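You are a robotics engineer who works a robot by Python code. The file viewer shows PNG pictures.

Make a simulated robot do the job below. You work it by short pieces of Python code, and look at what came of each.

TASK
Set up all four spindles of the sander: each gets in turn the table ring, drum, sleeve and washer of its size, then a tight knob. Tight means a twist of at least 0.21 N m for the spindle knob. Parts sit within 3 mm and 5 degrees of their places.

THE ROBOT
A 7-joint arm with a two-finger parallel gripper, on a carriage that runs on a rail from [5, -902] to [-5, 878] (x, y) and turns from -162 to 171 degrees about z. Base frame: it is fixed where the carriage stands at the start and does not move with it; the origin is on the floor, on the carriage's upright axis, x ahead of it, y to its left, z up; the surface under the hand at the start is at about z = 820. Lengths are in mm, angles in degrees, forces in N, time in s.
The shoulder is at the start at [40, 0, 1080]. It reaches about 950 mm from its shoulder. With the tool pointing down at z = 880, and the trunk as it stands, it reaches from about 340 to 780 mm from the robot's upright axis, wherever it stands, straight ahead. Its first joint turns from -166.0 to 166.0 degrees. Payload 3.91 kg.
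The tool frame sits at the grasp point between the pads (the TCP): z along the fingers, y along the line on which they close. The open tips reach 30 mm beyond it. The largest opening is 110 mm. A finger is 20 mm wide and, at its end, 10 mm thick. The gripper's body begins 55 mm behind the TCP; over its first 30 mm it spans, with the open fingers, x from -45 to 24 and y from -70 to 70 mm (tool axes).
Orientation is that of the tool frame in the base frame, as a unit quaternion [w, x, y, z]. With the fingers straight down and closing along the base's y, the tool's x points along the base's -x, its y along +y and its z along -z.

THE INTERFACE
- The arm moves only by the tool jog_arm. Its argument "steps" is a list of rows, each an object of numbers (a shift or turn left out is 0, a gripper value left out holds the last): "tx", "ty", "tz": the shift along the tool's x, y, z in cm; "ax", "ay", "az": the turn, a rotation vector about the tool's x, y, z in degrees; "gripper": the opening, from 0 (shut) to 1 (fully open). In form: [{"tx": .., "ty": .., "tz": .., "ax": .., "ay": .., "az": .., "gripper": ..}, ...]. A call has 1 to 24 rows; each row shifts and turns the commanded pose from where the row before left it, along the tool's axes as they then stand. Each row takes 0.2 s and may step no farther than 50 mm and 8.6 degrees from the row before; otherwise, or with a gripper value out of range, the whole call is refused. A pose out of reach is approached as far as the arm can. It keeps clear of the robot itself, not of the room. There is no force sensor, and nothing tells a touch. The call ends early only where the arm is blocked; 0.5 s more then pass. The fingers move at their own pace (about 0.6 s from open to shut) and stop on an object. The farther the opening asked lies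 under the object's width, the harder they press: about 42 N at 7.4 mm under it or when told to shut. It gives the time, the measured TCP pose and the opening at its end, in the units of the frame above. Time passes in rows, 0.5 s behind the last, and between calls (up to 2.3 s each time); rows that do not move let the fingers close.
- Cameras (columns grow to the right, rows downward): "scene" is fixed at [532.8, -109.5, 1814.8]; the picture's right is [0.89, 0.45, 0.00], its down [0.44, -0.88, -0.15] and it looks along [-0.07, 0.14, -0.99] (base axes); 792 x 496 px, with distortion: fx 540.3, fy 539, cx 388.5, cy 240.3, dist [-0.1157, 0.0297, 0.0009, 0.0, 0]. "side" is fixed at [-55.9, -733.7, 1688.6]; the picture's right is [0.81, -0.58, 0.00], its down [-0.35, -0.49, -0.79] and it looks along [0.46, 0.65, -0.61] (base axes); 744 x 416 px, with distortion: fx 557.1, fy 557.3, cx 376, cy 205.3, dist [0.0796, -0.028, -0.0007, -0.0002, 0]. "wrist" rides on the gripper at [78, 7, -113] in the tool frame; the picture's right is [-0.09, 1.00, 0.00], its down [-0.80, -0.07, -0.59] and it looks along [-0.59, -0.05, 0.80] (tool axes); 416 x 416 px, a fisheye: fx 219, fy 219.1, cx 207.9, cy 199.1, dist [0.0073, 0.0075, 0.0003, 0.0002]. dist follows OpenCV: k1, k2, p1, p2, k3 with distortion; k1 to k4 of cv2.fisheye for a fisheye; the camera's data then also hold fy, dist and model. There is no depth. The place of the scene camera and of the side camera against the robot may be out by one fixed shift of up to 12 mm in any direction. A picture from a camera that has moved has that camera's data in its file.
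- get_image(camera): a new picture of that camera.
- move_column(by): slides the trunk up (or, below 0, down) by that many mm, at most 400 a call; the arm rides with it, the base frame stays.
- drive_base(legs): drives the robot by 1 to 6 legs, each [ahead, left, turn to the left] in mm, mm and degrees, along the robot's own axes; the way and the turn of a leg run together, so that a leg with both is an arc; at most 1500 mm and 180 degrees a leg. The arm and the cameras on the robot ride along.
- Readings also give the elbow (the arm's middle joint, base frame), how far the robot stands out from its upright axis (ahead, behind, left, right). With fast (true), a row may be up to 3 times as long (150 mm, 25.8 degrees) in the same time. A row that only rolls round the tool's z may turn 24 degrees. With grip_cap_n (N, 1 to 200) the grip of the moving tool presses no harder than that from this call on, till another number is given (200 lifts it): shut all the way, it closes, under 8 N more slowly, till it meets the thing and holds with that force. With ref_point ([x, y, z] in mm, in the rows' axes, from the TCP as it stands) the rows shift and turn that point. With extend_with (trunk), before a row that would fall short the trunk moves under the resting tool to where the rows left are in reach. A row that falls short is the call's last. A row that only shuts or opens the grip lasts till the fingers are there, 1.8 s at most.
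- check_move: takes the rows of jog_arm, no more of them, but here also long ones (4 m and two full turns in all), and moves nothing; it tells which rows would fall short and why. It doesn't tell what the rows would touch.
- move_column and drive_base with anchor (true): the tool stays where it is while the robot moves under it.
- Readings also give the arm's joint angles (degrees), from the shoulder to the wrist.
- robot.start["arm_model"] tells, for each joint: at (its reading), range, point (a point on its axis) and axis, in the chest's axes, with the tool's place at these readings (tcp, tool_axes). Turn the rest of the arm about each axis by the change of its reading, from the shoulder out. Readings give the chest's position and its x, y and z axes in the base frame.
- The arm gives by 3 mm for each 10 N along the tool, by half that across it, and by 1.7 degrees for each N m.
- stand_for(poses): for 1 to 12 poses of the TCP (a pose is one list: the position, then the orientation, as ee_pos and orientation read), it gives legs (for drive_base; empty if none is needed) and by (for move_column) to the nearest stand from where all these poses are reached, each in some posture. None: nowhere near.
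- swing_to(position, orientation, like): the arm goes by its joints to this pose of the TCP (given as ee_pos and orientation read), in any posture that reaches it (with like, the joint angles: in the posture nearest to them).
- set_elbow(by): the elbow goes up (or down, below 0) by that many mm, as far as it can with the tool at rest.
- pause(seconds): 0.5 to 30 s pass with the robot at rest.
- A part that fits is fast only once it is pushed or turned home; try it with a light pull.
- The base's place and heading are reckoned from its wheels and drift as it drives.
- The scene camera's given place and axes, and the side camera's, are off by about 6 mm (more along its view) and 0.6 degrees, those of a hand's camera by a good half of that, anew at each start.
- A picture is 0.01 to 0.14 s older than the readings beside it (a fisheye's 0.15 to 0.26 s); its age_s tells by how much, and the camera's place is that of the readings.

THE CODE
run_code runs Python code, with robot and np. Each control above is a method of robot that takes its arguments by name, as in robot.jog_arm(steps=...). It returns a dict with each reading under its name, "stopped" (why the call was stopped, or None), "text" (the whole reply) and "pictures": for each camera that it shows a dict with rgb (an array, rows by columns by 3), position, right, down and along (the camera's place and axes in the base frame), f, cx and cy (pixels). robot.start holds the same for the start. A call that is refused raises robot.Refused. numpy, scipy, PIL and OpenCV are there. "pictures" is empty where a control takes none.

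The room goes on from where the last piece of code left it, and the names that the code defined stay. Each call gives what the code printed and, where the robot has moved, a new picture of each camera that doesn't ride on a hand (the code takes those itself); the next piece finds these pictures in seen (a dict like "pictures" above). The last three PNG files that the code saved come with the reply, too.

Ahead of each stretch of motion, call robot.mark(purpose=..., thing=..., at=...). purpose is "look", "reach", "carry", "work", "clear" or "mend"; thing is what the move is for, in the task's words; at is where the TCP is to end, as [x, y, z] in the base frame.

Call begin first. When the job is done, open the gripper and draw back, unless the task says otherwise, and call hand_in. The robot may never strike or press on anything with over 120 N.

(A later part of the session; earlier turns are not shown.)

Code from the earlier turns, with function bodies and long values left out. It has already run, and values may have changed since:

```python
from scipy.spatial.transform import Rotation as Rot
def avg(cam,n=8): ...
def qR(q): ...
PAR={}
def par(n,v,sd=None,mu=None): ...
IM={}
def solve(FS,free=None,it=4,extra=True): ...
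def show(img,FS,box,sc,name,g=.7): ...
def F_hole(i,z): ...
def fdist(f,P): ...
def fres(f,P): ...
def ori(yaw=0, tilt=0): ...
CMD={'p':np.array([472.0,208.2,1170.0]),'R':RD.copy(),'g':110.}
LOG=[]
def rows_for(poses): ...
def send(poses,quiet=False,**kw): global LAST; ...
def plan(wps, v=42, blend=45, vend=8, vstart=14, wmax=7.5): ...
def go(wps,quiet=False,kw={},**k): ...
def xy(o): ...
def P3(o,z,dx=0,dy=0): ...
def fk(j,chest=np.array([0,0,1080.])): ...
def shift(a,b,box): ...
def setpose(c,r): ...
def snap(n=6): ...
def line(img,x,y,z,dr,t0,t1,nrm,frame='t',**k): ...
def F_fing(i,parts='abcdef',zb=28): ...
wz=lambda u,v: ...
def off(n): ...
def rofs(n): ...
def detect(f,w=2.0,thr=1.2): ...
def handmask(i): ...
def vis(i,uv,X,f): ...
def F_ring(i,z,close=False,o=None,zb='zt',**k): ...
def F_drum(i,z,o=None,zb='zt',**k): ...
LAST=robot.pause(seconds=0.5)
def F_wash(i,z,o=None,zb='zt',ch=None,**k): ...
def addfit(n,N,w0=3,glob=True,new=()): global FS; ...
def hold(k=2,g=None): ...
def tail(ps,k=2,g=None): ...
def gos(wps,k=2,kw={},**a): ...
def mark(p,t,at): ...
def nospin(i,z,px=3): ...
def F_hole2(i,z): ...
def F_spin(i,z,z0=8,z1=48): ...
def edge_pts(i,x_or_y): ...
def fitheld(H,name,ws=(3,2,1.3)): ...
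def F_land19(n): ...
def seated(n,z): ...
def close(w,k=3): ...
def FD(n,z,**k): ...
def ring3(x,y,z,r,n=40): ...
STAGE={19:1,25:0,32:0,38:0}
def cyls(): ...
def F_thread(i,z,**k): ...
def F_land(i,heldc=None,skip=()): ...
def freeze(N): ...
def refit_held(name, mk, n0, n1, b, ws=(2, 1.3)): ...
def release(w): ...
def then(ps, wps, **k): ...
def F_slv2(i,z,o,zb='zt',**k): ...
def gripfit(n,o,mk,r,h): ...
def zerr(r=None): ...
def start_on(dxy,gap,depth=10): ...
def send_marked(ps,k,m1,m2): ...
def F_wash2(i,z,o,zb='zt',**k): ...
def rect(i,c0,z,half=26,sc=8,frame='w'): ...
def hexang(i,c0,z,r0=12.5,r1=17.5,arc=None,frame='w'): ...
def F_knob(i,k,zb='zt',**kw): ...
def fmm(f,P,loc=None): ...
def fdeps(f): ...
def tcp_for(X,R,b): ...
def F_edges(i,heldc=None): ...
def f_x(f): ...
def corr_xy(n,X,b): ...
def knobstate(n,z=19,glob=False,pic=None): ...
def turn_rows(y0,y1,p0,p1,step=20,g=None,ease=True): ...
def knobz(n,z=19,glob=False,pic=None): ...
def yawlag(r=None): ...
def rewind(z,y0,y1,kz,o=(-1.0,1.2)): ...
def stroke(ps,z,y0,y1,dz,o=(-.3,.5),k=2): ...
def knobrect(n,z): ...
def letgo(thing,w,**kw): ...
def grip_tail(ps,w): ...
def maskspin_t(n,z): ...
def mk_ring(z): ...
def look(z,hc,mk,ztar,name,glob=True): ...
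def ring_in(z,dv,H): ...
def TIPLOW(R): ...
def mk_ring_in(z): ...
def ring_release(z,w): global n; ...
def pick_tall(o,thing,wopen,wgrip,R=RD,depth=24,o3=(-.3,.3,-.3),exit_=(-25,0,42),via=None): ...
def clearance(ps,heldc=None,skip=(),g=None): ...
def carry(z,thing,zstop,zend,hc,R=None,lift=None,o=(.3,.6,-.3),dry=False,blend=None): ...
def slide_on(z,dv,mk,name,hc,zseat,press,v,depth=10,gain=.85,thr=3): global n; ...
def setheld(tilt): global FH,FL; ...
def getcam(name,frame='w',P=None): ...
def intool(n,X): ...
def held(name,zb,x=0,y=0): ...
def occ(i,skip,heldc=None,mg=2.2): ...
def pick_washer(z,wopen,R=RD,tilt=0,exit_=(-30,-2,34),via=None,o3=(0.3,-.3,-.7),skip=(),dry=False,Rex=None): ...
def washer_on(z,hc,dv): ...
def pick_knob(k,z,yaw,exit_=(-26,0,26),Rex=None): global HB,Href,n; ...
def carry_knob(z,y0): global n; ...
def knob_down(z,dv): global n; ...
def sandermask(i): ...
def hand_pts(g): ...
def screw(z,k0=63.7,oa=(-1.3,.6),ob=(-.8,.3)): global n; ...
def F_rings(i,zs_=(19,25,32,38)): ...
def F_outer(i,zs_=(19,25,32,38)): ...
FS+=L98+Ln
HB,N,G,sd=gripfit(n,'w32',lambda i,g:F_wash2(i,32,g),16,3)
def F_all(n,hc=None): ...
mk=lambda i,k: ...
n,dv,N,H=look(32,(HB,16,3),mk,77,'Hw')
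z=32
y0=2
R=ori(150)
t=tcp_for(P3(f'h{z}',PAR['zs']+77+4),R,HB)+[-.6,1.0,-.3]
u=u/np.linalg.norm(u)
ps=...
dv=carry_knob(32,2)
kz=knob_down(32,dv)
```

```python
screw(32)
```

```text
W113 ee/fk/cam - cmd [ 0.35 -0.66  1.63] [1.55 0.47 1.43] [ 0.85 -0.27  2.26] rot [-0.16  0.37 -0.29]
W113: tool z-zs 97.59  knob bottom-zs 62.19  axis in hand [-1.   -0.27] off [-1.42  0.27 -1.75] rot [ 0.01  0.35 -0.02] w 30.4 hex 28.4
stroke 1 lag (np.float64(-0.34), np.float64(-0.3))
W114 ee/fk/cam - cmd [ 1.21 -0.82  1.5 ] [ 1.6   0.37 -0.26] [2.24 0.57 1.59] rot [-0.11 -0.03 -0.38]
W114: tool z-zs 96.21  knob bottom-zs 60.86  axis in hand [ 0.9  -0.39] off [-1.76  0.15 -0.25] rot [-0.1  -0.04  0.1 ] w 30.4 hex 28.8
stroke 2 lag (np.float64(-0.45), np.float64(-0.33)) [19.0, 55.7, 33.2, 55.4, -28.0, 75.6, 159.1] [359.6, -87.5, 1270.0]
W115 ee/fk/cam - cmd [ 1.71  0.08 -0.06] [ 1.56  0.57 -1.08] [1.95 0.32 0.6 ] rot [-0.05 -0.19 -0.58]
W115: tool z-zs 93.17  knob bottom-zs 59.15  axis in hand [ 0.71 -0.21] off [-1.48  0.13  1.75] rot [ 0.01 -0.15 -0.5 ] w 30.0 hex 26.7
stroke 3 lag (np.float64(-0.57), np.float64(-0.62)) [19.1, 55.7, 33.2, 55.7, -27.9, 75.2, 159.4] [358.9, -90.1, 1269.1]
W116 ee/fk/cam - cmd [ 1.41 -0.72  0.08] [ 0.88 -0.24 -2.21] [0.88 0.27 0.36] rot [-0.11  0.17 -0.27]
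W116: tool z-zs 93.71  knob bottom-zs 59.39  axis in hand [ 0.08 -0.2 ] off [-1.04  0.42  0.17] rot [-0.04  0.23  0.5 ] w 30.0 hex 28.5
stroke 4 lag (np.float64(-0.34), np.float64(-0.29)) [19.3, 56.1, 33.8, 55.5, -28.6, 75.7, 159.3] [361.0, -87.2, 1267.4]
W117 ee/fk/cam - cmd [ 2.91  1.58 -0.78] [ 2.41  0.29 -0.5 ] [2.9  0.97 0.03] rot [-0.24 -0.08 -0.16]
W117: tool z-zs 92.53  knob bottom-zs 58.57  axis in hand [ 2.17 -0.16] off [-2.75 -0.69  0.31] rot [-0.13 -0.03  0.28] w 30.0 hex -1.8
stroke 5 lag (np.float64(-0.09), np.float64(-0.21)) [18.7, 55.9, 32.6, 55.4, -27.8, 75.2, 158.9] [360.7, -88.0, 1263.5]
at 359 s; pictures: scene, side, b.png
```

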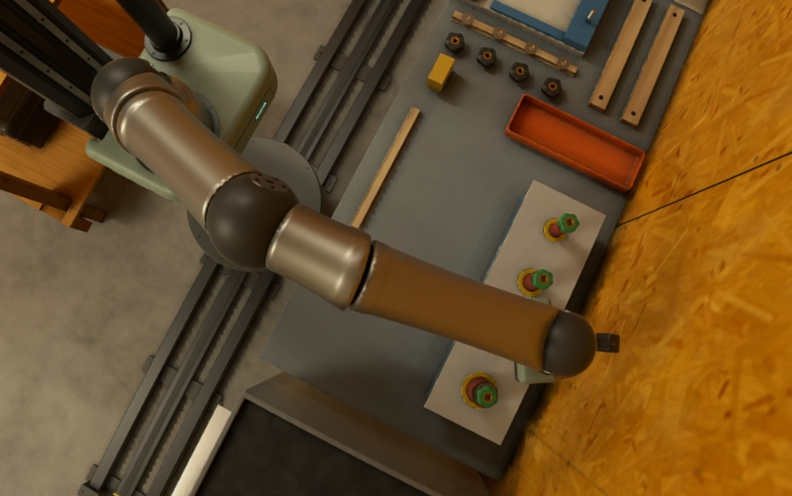

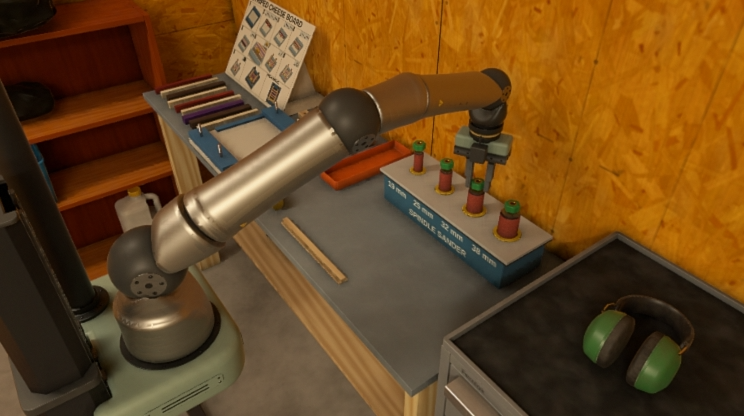

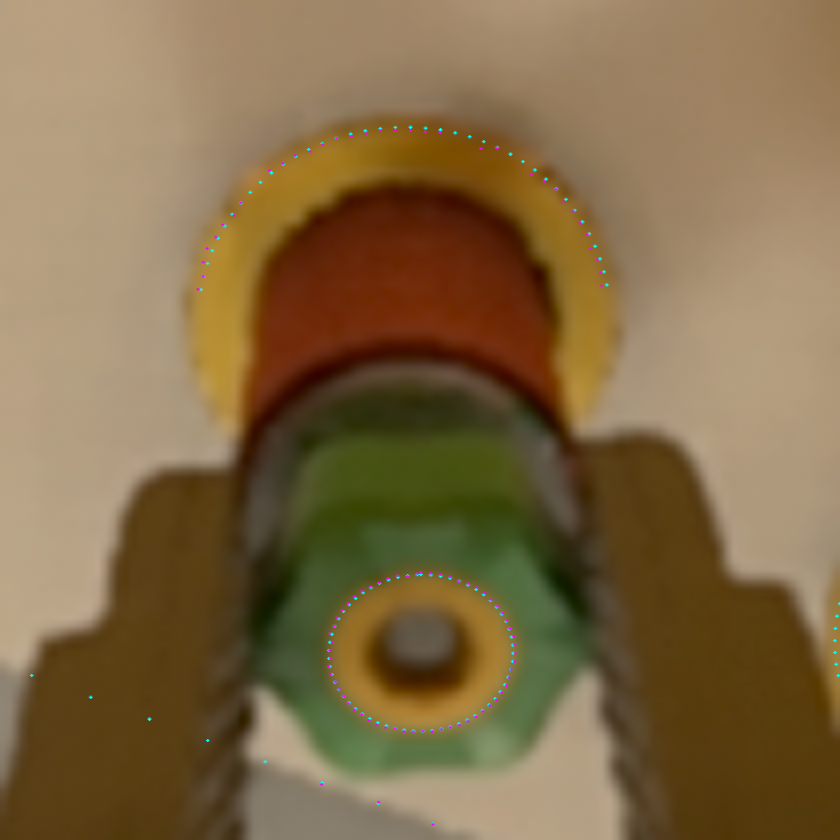

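```python
for p,R,r in LOG:
    if p[0]>700 and 995<p[2]<1008 and abs(R[0,2])<.01:
        yaw=np.degrees(np.arctan2(-R[1,0],-R[0,0]))
        if abs(yaw)>20:
            a=np.degrees(Rot.from_matrix(qR(r['orientation'])@R.T).as_rotvec())[2]
            b=np.degrees(Rot.from_matrix(fk(r['joint angles'])[1]@R.T).as_rotvec())[2]
            print(r['t'],p.round(1),'yaw %.0f'%yaw,'lag %.2f %.2f'%(a,b),'w',r['gripper_width'],'j7',r['joint angles'][6])
```

```text
53.4 [ 713.7  147.9 1004.2] yaw 120 lag -0.26 -0.26 w 29.9 j7 -91.8
56.5 [ 714.5  147.4 1002.7] yaw -120 lag -0.35 -0.07 w 29.9 j7 133.3
62.0 [ 714.3  147.6 1005. ] yaw 150 lag 0.20 0.08 w 30.2 j7 -120.4
65.3 [ 714.3  147.6 1003.5] yaw -150 lag -0.20 -0.17 w 30.2 j7 161.4
70.3 [ 713.1  148.  1004.7] yaw 150 lag -0.02 0.05 w 30.2 j7 -120.3
73.6 [ 713.8  147.3 1003.5] yaw -150 lag -0.20 -0.32 w 30.2 j7 161.5
78.6 [ 713.1  148.  1003.3] yaw 150 lag -0.02 -0.14 w 30.2 j7 -120.0
81.9 [ 713.8  147.3 1002.1] yaw -150 lag -0.45 -0.35 w 30.2 j7 161.3
87.0 [ 713.1  148.  1002.8] yaw 150 lag 0.09 0.08 w 30.3 j7 -120.0
90.5 [ 713.8  147.3 1001.6] yaw -150 lag 0.16 0.17 w 29.6 j7 161.1
91.8 [ 713.8  147.3 1001.6] yaw -162 lag 0.53 0.65 w 29.1 j7 171.8
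95.2 [ 713.7  147.7 1002. ] yaw -22 lag 0.10 -0.13 w 30.2 j7 42.0
97.1 [ 713.7  147.7 1002. ] yaw -42 lag 0.27 0.32 w 29.5 j7 60.2
98.6 [ 713.7  147.7 1002. ] yaw -66 lag 0.65 0.83 w 29.6 j7 81.9
99.2 [ 713.7  147.7 1002. ] yaw -66 lag -0.17 -0.13 w 45.6 j7 82.7
148.9 [ 714.5   47.8 1004.6] yaw 150 lag -0.38 -0.25 w 30.2 j7 -124.4
152.1 [ 714.2   47.6 1004.1] yaw -150 lag 0.02 -0.03 w 29.9 j7 156.3
160.1 [ 714.2   47.6 1004.6] yaw -150 lag -0.34 -0.24 w 29.9 j7 156.2
168.1 [ 714.2   47.6 1003.6] yaw -150 lag -0.45 -0.44 w 29.9 j7 156.7
176.0 [ 714.2   47.6 1002.5] yaw -150 lag -0.34 -0.29 w 29.9 j7 156.5
184.6 [ 714.2   47.6 1001.5] yaw -150 lag 0.16 0.29 w 29.9 j7 156.0
185.2 [ 714.2   47.6 1001.5] yaw -150 lag -0.34 -0.30 w 45.9 j7 156.5
235.6 [ 712.  -151.3 1005.2] yaw 150 lag -0.27 -0.25 w 29.8 j7 -141.0
238.8 [ 712.7 -153.6 1004.9] yaw -150 lag -0.57 -0.46 w 29.8 j7 144.6
247.0 [ 715.  -152.5 1004.6] yaw -150 lag -0.45 -0.50 w 29.8 j7 144.9
255.0 [ 715.  -152.5 1003.6] yaw -150 lag -0.45 -0.42 w 29.8 j7 145.3
263.0 [ 715.  -152.5 1002.5] yaw -150 lag -0.09 -0.26 w 29.8 j7 144.8
271.3 [ 715.  -152.5 1001.5] yaw -150 lag 0.13 0.12 w 29.8 j7 145.0
271.9 [ 715.  -152.5 1001.5] yaw -150 lag -0.45 -0.50 w 46.0 j7 145.5
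323.5 [ 713.1  -51.4 1004.9] yaw 150 lag -0.49 -0.51 w 30.4 j7 -128.1
326.7 [ 713.2  -53.3 1004.6] yaw -150 lag -0.34 -0.30 w 30.4 j7 158.7
334.6 [ 714.4  -52.6 1004.7] yaw -150 lag -0.45 -0.33 w 30.4 j7 159.1
342.4 [ 714.4  -52.6 1003.7] yaw -150 lag -0.57 -0.62 w 30.0 j7 159.4
350.4 [ 714.4  -52.6 1002.6] yaw -150 lag -0.34 -0.29 w 30.0 j7 159.3
358.6 [ 714.4  -52.6 1001.6] yaw -150 lag -0.09 -0.21 w 30.0 j7 158.9
at 359 s; pictures: none, as the robot has not moved
```

```python
mark('work','spindle knob',CMD['p'])
p=CMD['p'].copy()
send([(p,ori(-155),None),(p,ori(-160),None)],quiet=True)
print(LAST['t'],'lag',yawlag(),LAST['gripper_width'],LAST['joint angles'])
n=snap(); knobz(n,32,pic='b.png')
```

```text
359.4 lag (np.float64(-0.42), np.float64(-0.3)) 29.6 [18.6, 55.8, 32.2, 55.6, -27.2, 74.8, 168.8]
W118 ee/fk/cam - cmd [ 3.01  1.18 -0.98] [ 2.51  1.15 -1.03] [2.26 0.19 1.68] rot [-0.04 -0.21 -0.32]
W118: tool z-zs 91.78  knob bottom-zs 57.84  axis in hand [ 2.22 -0.13] off [-2.88 -0.39  1.06] rot [-0.02 -0.15  1.32] w 29.6 hex -4.9
at 359 s; pictures: scene, side, b.png
```

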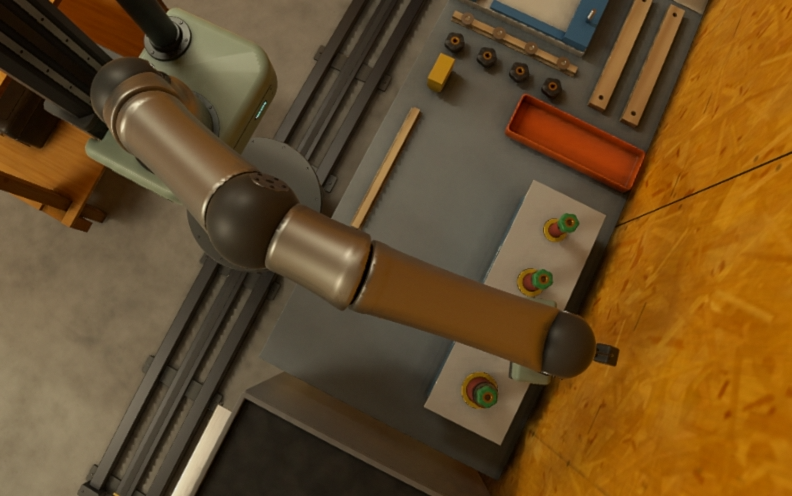

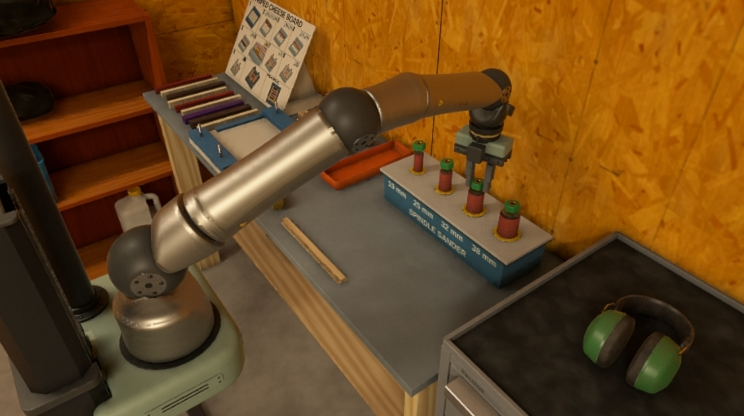

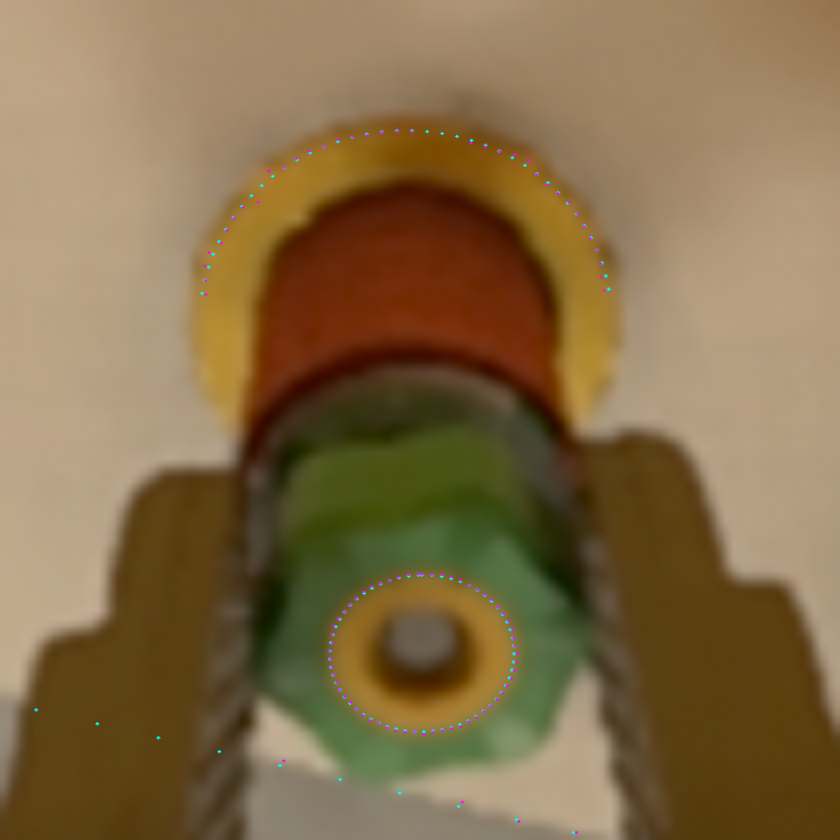

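```python
n=snap(); knobz(n,32)
hx=hexang(n,xy('K'),PAR['K.z']+18.5)[0]; ya=hx-120+.5; print(hx,ya)
mark('work','spindle knob',CMD['p'])
ps=rewind(32,-160,ya,58.7-.6,o=(-1.5,.2))
p=ps[-1][0]
ps+= [(p,ori(ya-7),None),(p,ori(ya-14),None),(p,ori(ya-14),None)]
send(ps,quiet=True)
print(LAST['t'],'lag',yawlag(),LAST['gripper_width'],LAST['joint angles'])
n=snap(); knobz(n,32,pic='b.png')
```

```text
W119 ee/fk/cam - cmd [ 3.01  1.18 -0.98] [ 2.51  1.15 -1.03] [2.26 0.19 1.68] rot [-0.04 -0.21 -0.32]
W119: tool z-zs 91.75  knob bottom-zs 57.82  axis in hand [ 2.26 -0.23] off [-2.96 -0.29  1.09] rot [ 0.03 -0.16  0.99] w 29.6 hex -5.1
-5.107273855752376 -124.60727385575238
362.5 lag (np.float64(0.34), np.float64(0.29)) 29.9 [20.2, 56.3, 35.8, 56.0, -30.3, 75.1, 148.2]
W120 ee/fk/cam - cmd [ 3.61  2.18 -1.54] [ 3.17  0.55 -0.54] [3.02 2.07 0.44] rot [ 0.04 -0.47  0.35]
W120: tool z-zs 92.17  knob bottom-zs 58.88  axis in hand [ 2.57 -0.01] off [-3.31 -1.48  0.93] rot [ 0.11 -0.4   0.83] w 29.9 hex -1.5
at 362 s; pictures: scene, side, b.png
```

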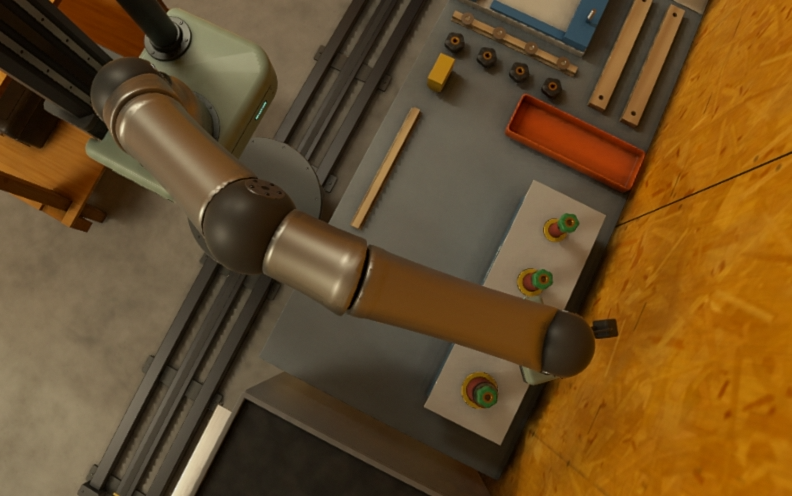

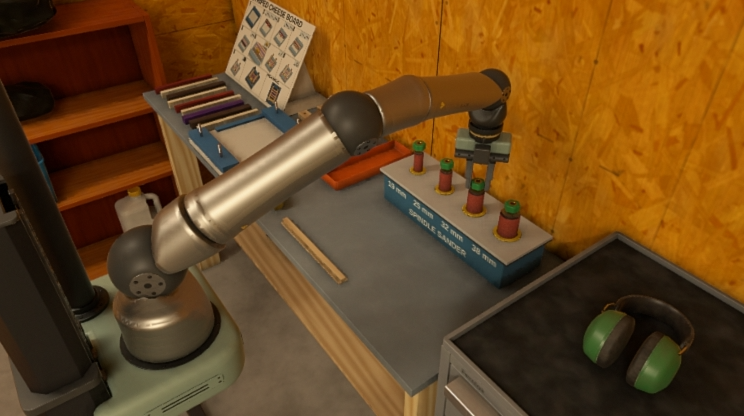

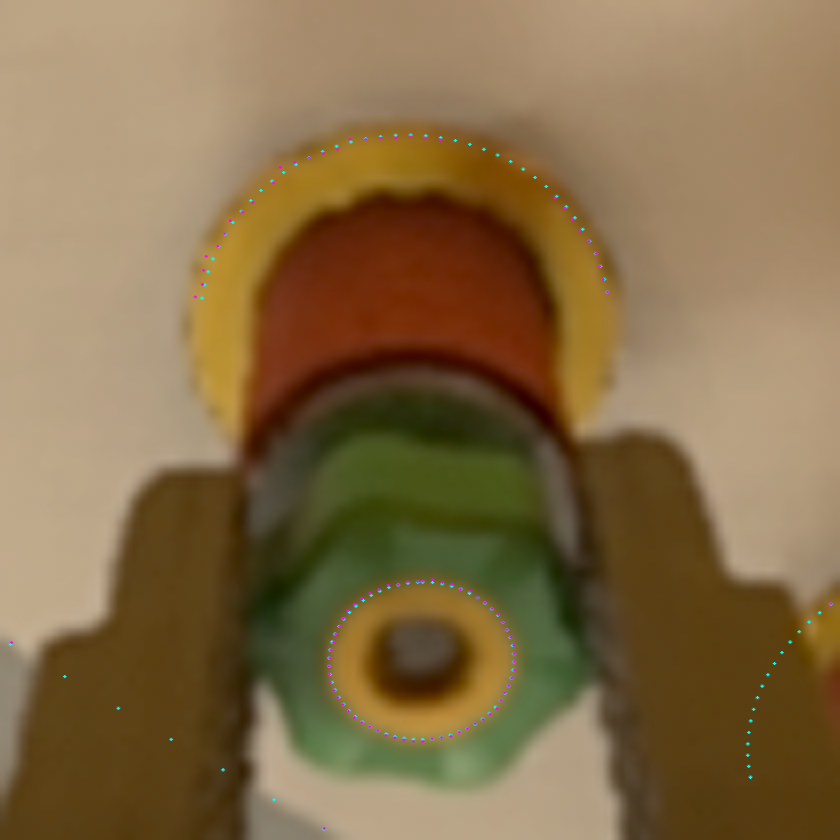

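```python
STAGE[32]=5
letgo('spindle knob',46,grip_cap_n=200); print('lag with open fingers',yawlag())
p=CMD['p'].copy(); tgt=np.array([545.,-40,1075])
y_=ya-14
ps=plan([(p+[0,0,44],ori(y_+5),46),(tgt,ori(y_+75),80)],blend=[18],vend=6,wmax=8.3)
cl=clearance(ps,skip=['kn32','st32','sp32']); print(len(ps),cl, clearance(ps))
assert min(cl.values(),default=99)>5
mark('clear','sander',tgt)
send(ps)
```

```text
lag with open fingers (np.float64(-0.17), np.float64(-0.19))
11 {} {'hand-st32': 12.5, 'hand-kn32': 4.8}
t 366.0 cmd [ 545.  -40. 1075.] err [1.6 2.9 2. ] [ 0.04 -0.16 -0.4 ] w 79.6 j [47.5, 33.6, 60.5, 97.3, -31.4, 67.7, 85.2]
at 366 s; pictures: scene, side
```

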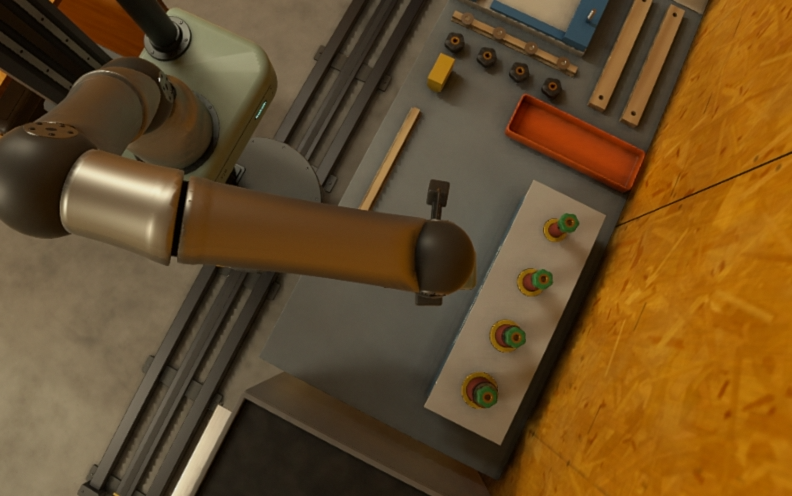

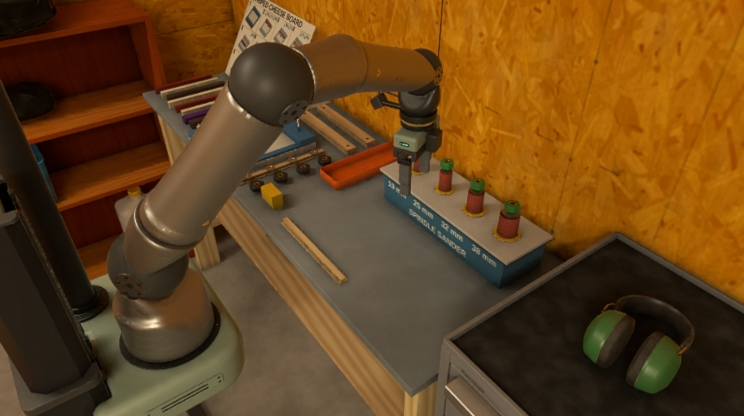

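```python
from PIL import Image
s1=avg('scene',6)['rgb']; d1=avg('side',6)['rgb']
s0=robot.start['pictures']['scene']['rgb']; d0=robot.start['pictures']['side']['rgb']
A=np.hstack([np.asarray(s0)[:, 250:720],np.asarray(s1)[:,250:720]]).astype(np.uint8)
Image.fromarray(A).resize((A.shape[1]*3//2,A.shape[0]*3//2),Image.LANCZOS).save('a.png')
B=np.vstack([np.asarray(d0),np.asarray(d1)]).astype(np.uint8); Image.fromarray(B).resize((B.shape[1]*5//4,B.shape[0]*5//4),Image.LANCZOS).save('b.png')
n=snap(); Nn=F_all(n); addfit(n,Nn,3,glob=False)
for z in (19,25,32,38):
    par('K.x',PAR[f'h{z}.x'],.25);par('K.y',PAR[f'h{z}.y'],.25);par('K.z',PAR['zs']+59,3)
    H=F_knob(n,'K',zb='K.z')
    try:
        for w_ in (2.5,1.5):
            for f in H: detect(f,w_)
            solve(H,lambda k:k[:2]=='K.',extra=False)
        print(z,len(H[0]['uv']),round(PAR['K.z']-PAR['zs'],1))
    except Exception as e: print(z,e)
w=np.clip(IM[n]['rgb'],0,255).astype(np.uint8); Image.fromarray(w).resize((1040,1040),Image.LANCZOS).save('c.png')
```

```text
W121 ee/fk/cam - cmd [1.6 2.9 2. ] [1.99 2.47 0.53] [0.06 2.25 2.39] rot [ 0.05 -0.15 -0.38]
19 28 57.7
25 35 57.8
32 23 57.7
38 0 59.0
at 366 s; pictures: a.png, b.png, c.png
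```

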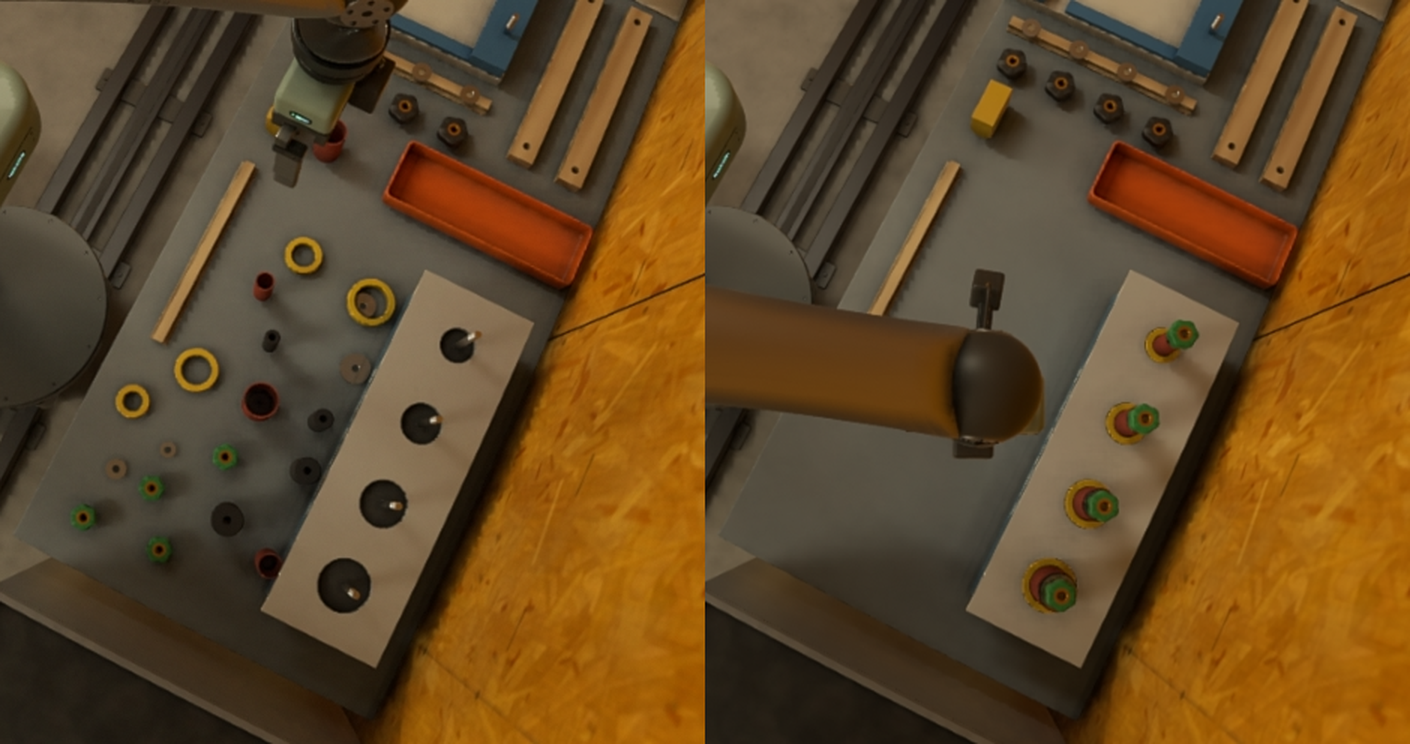

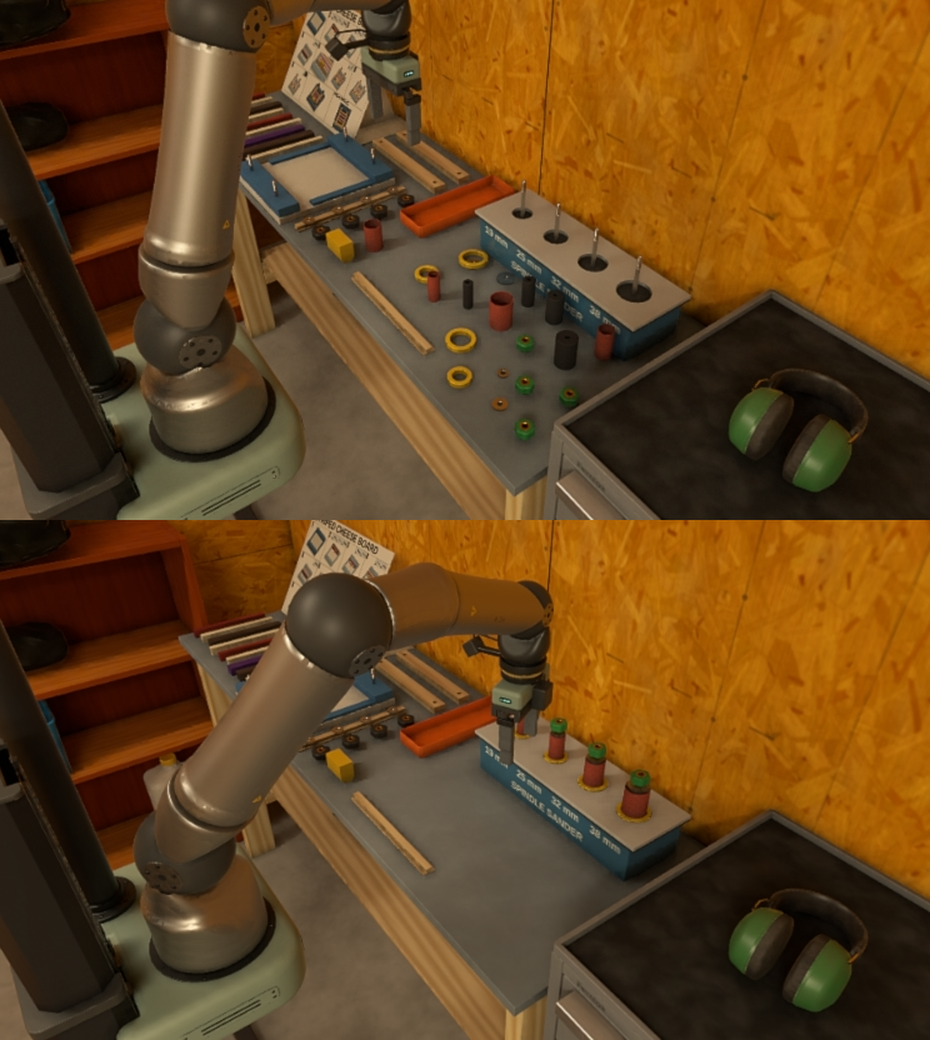

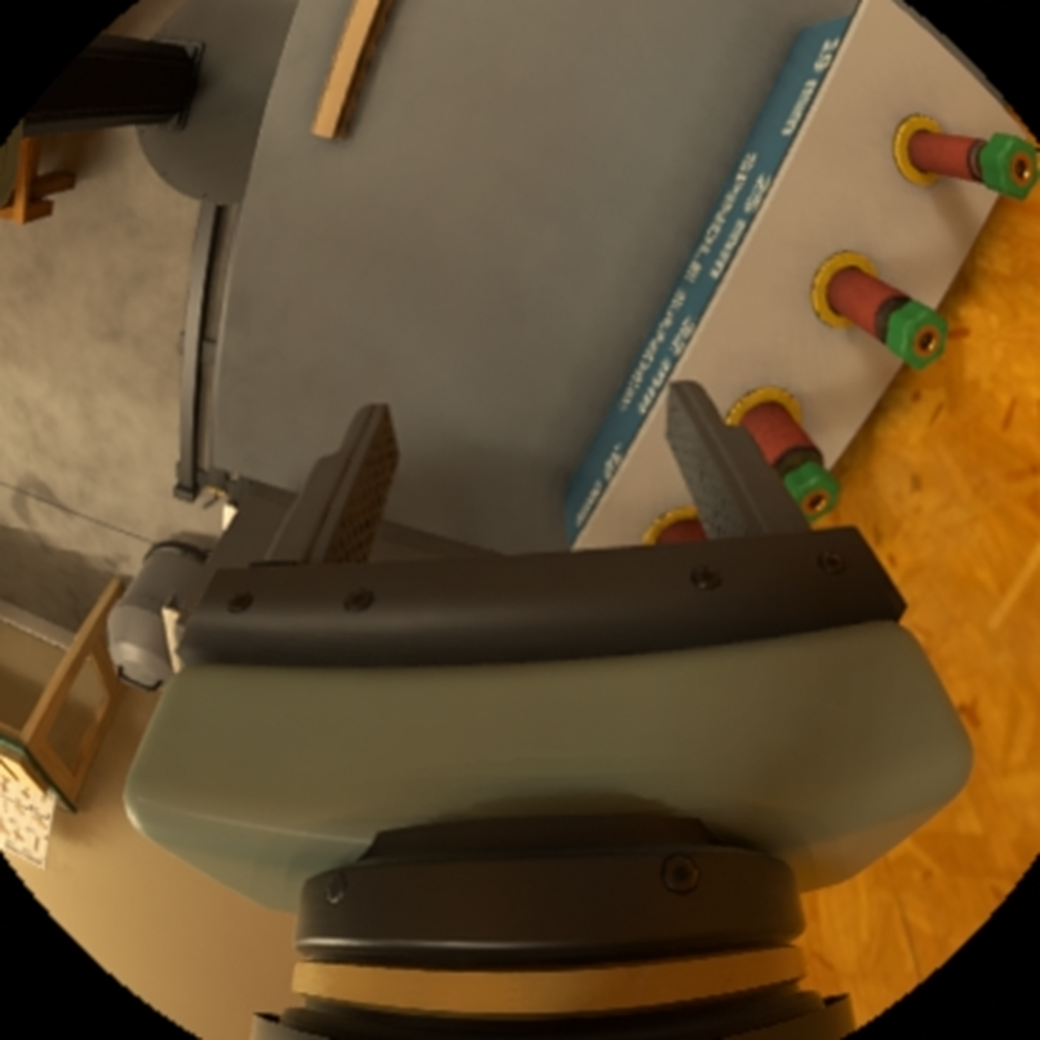

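Request:
hand_in()

```text
Handed in.
```

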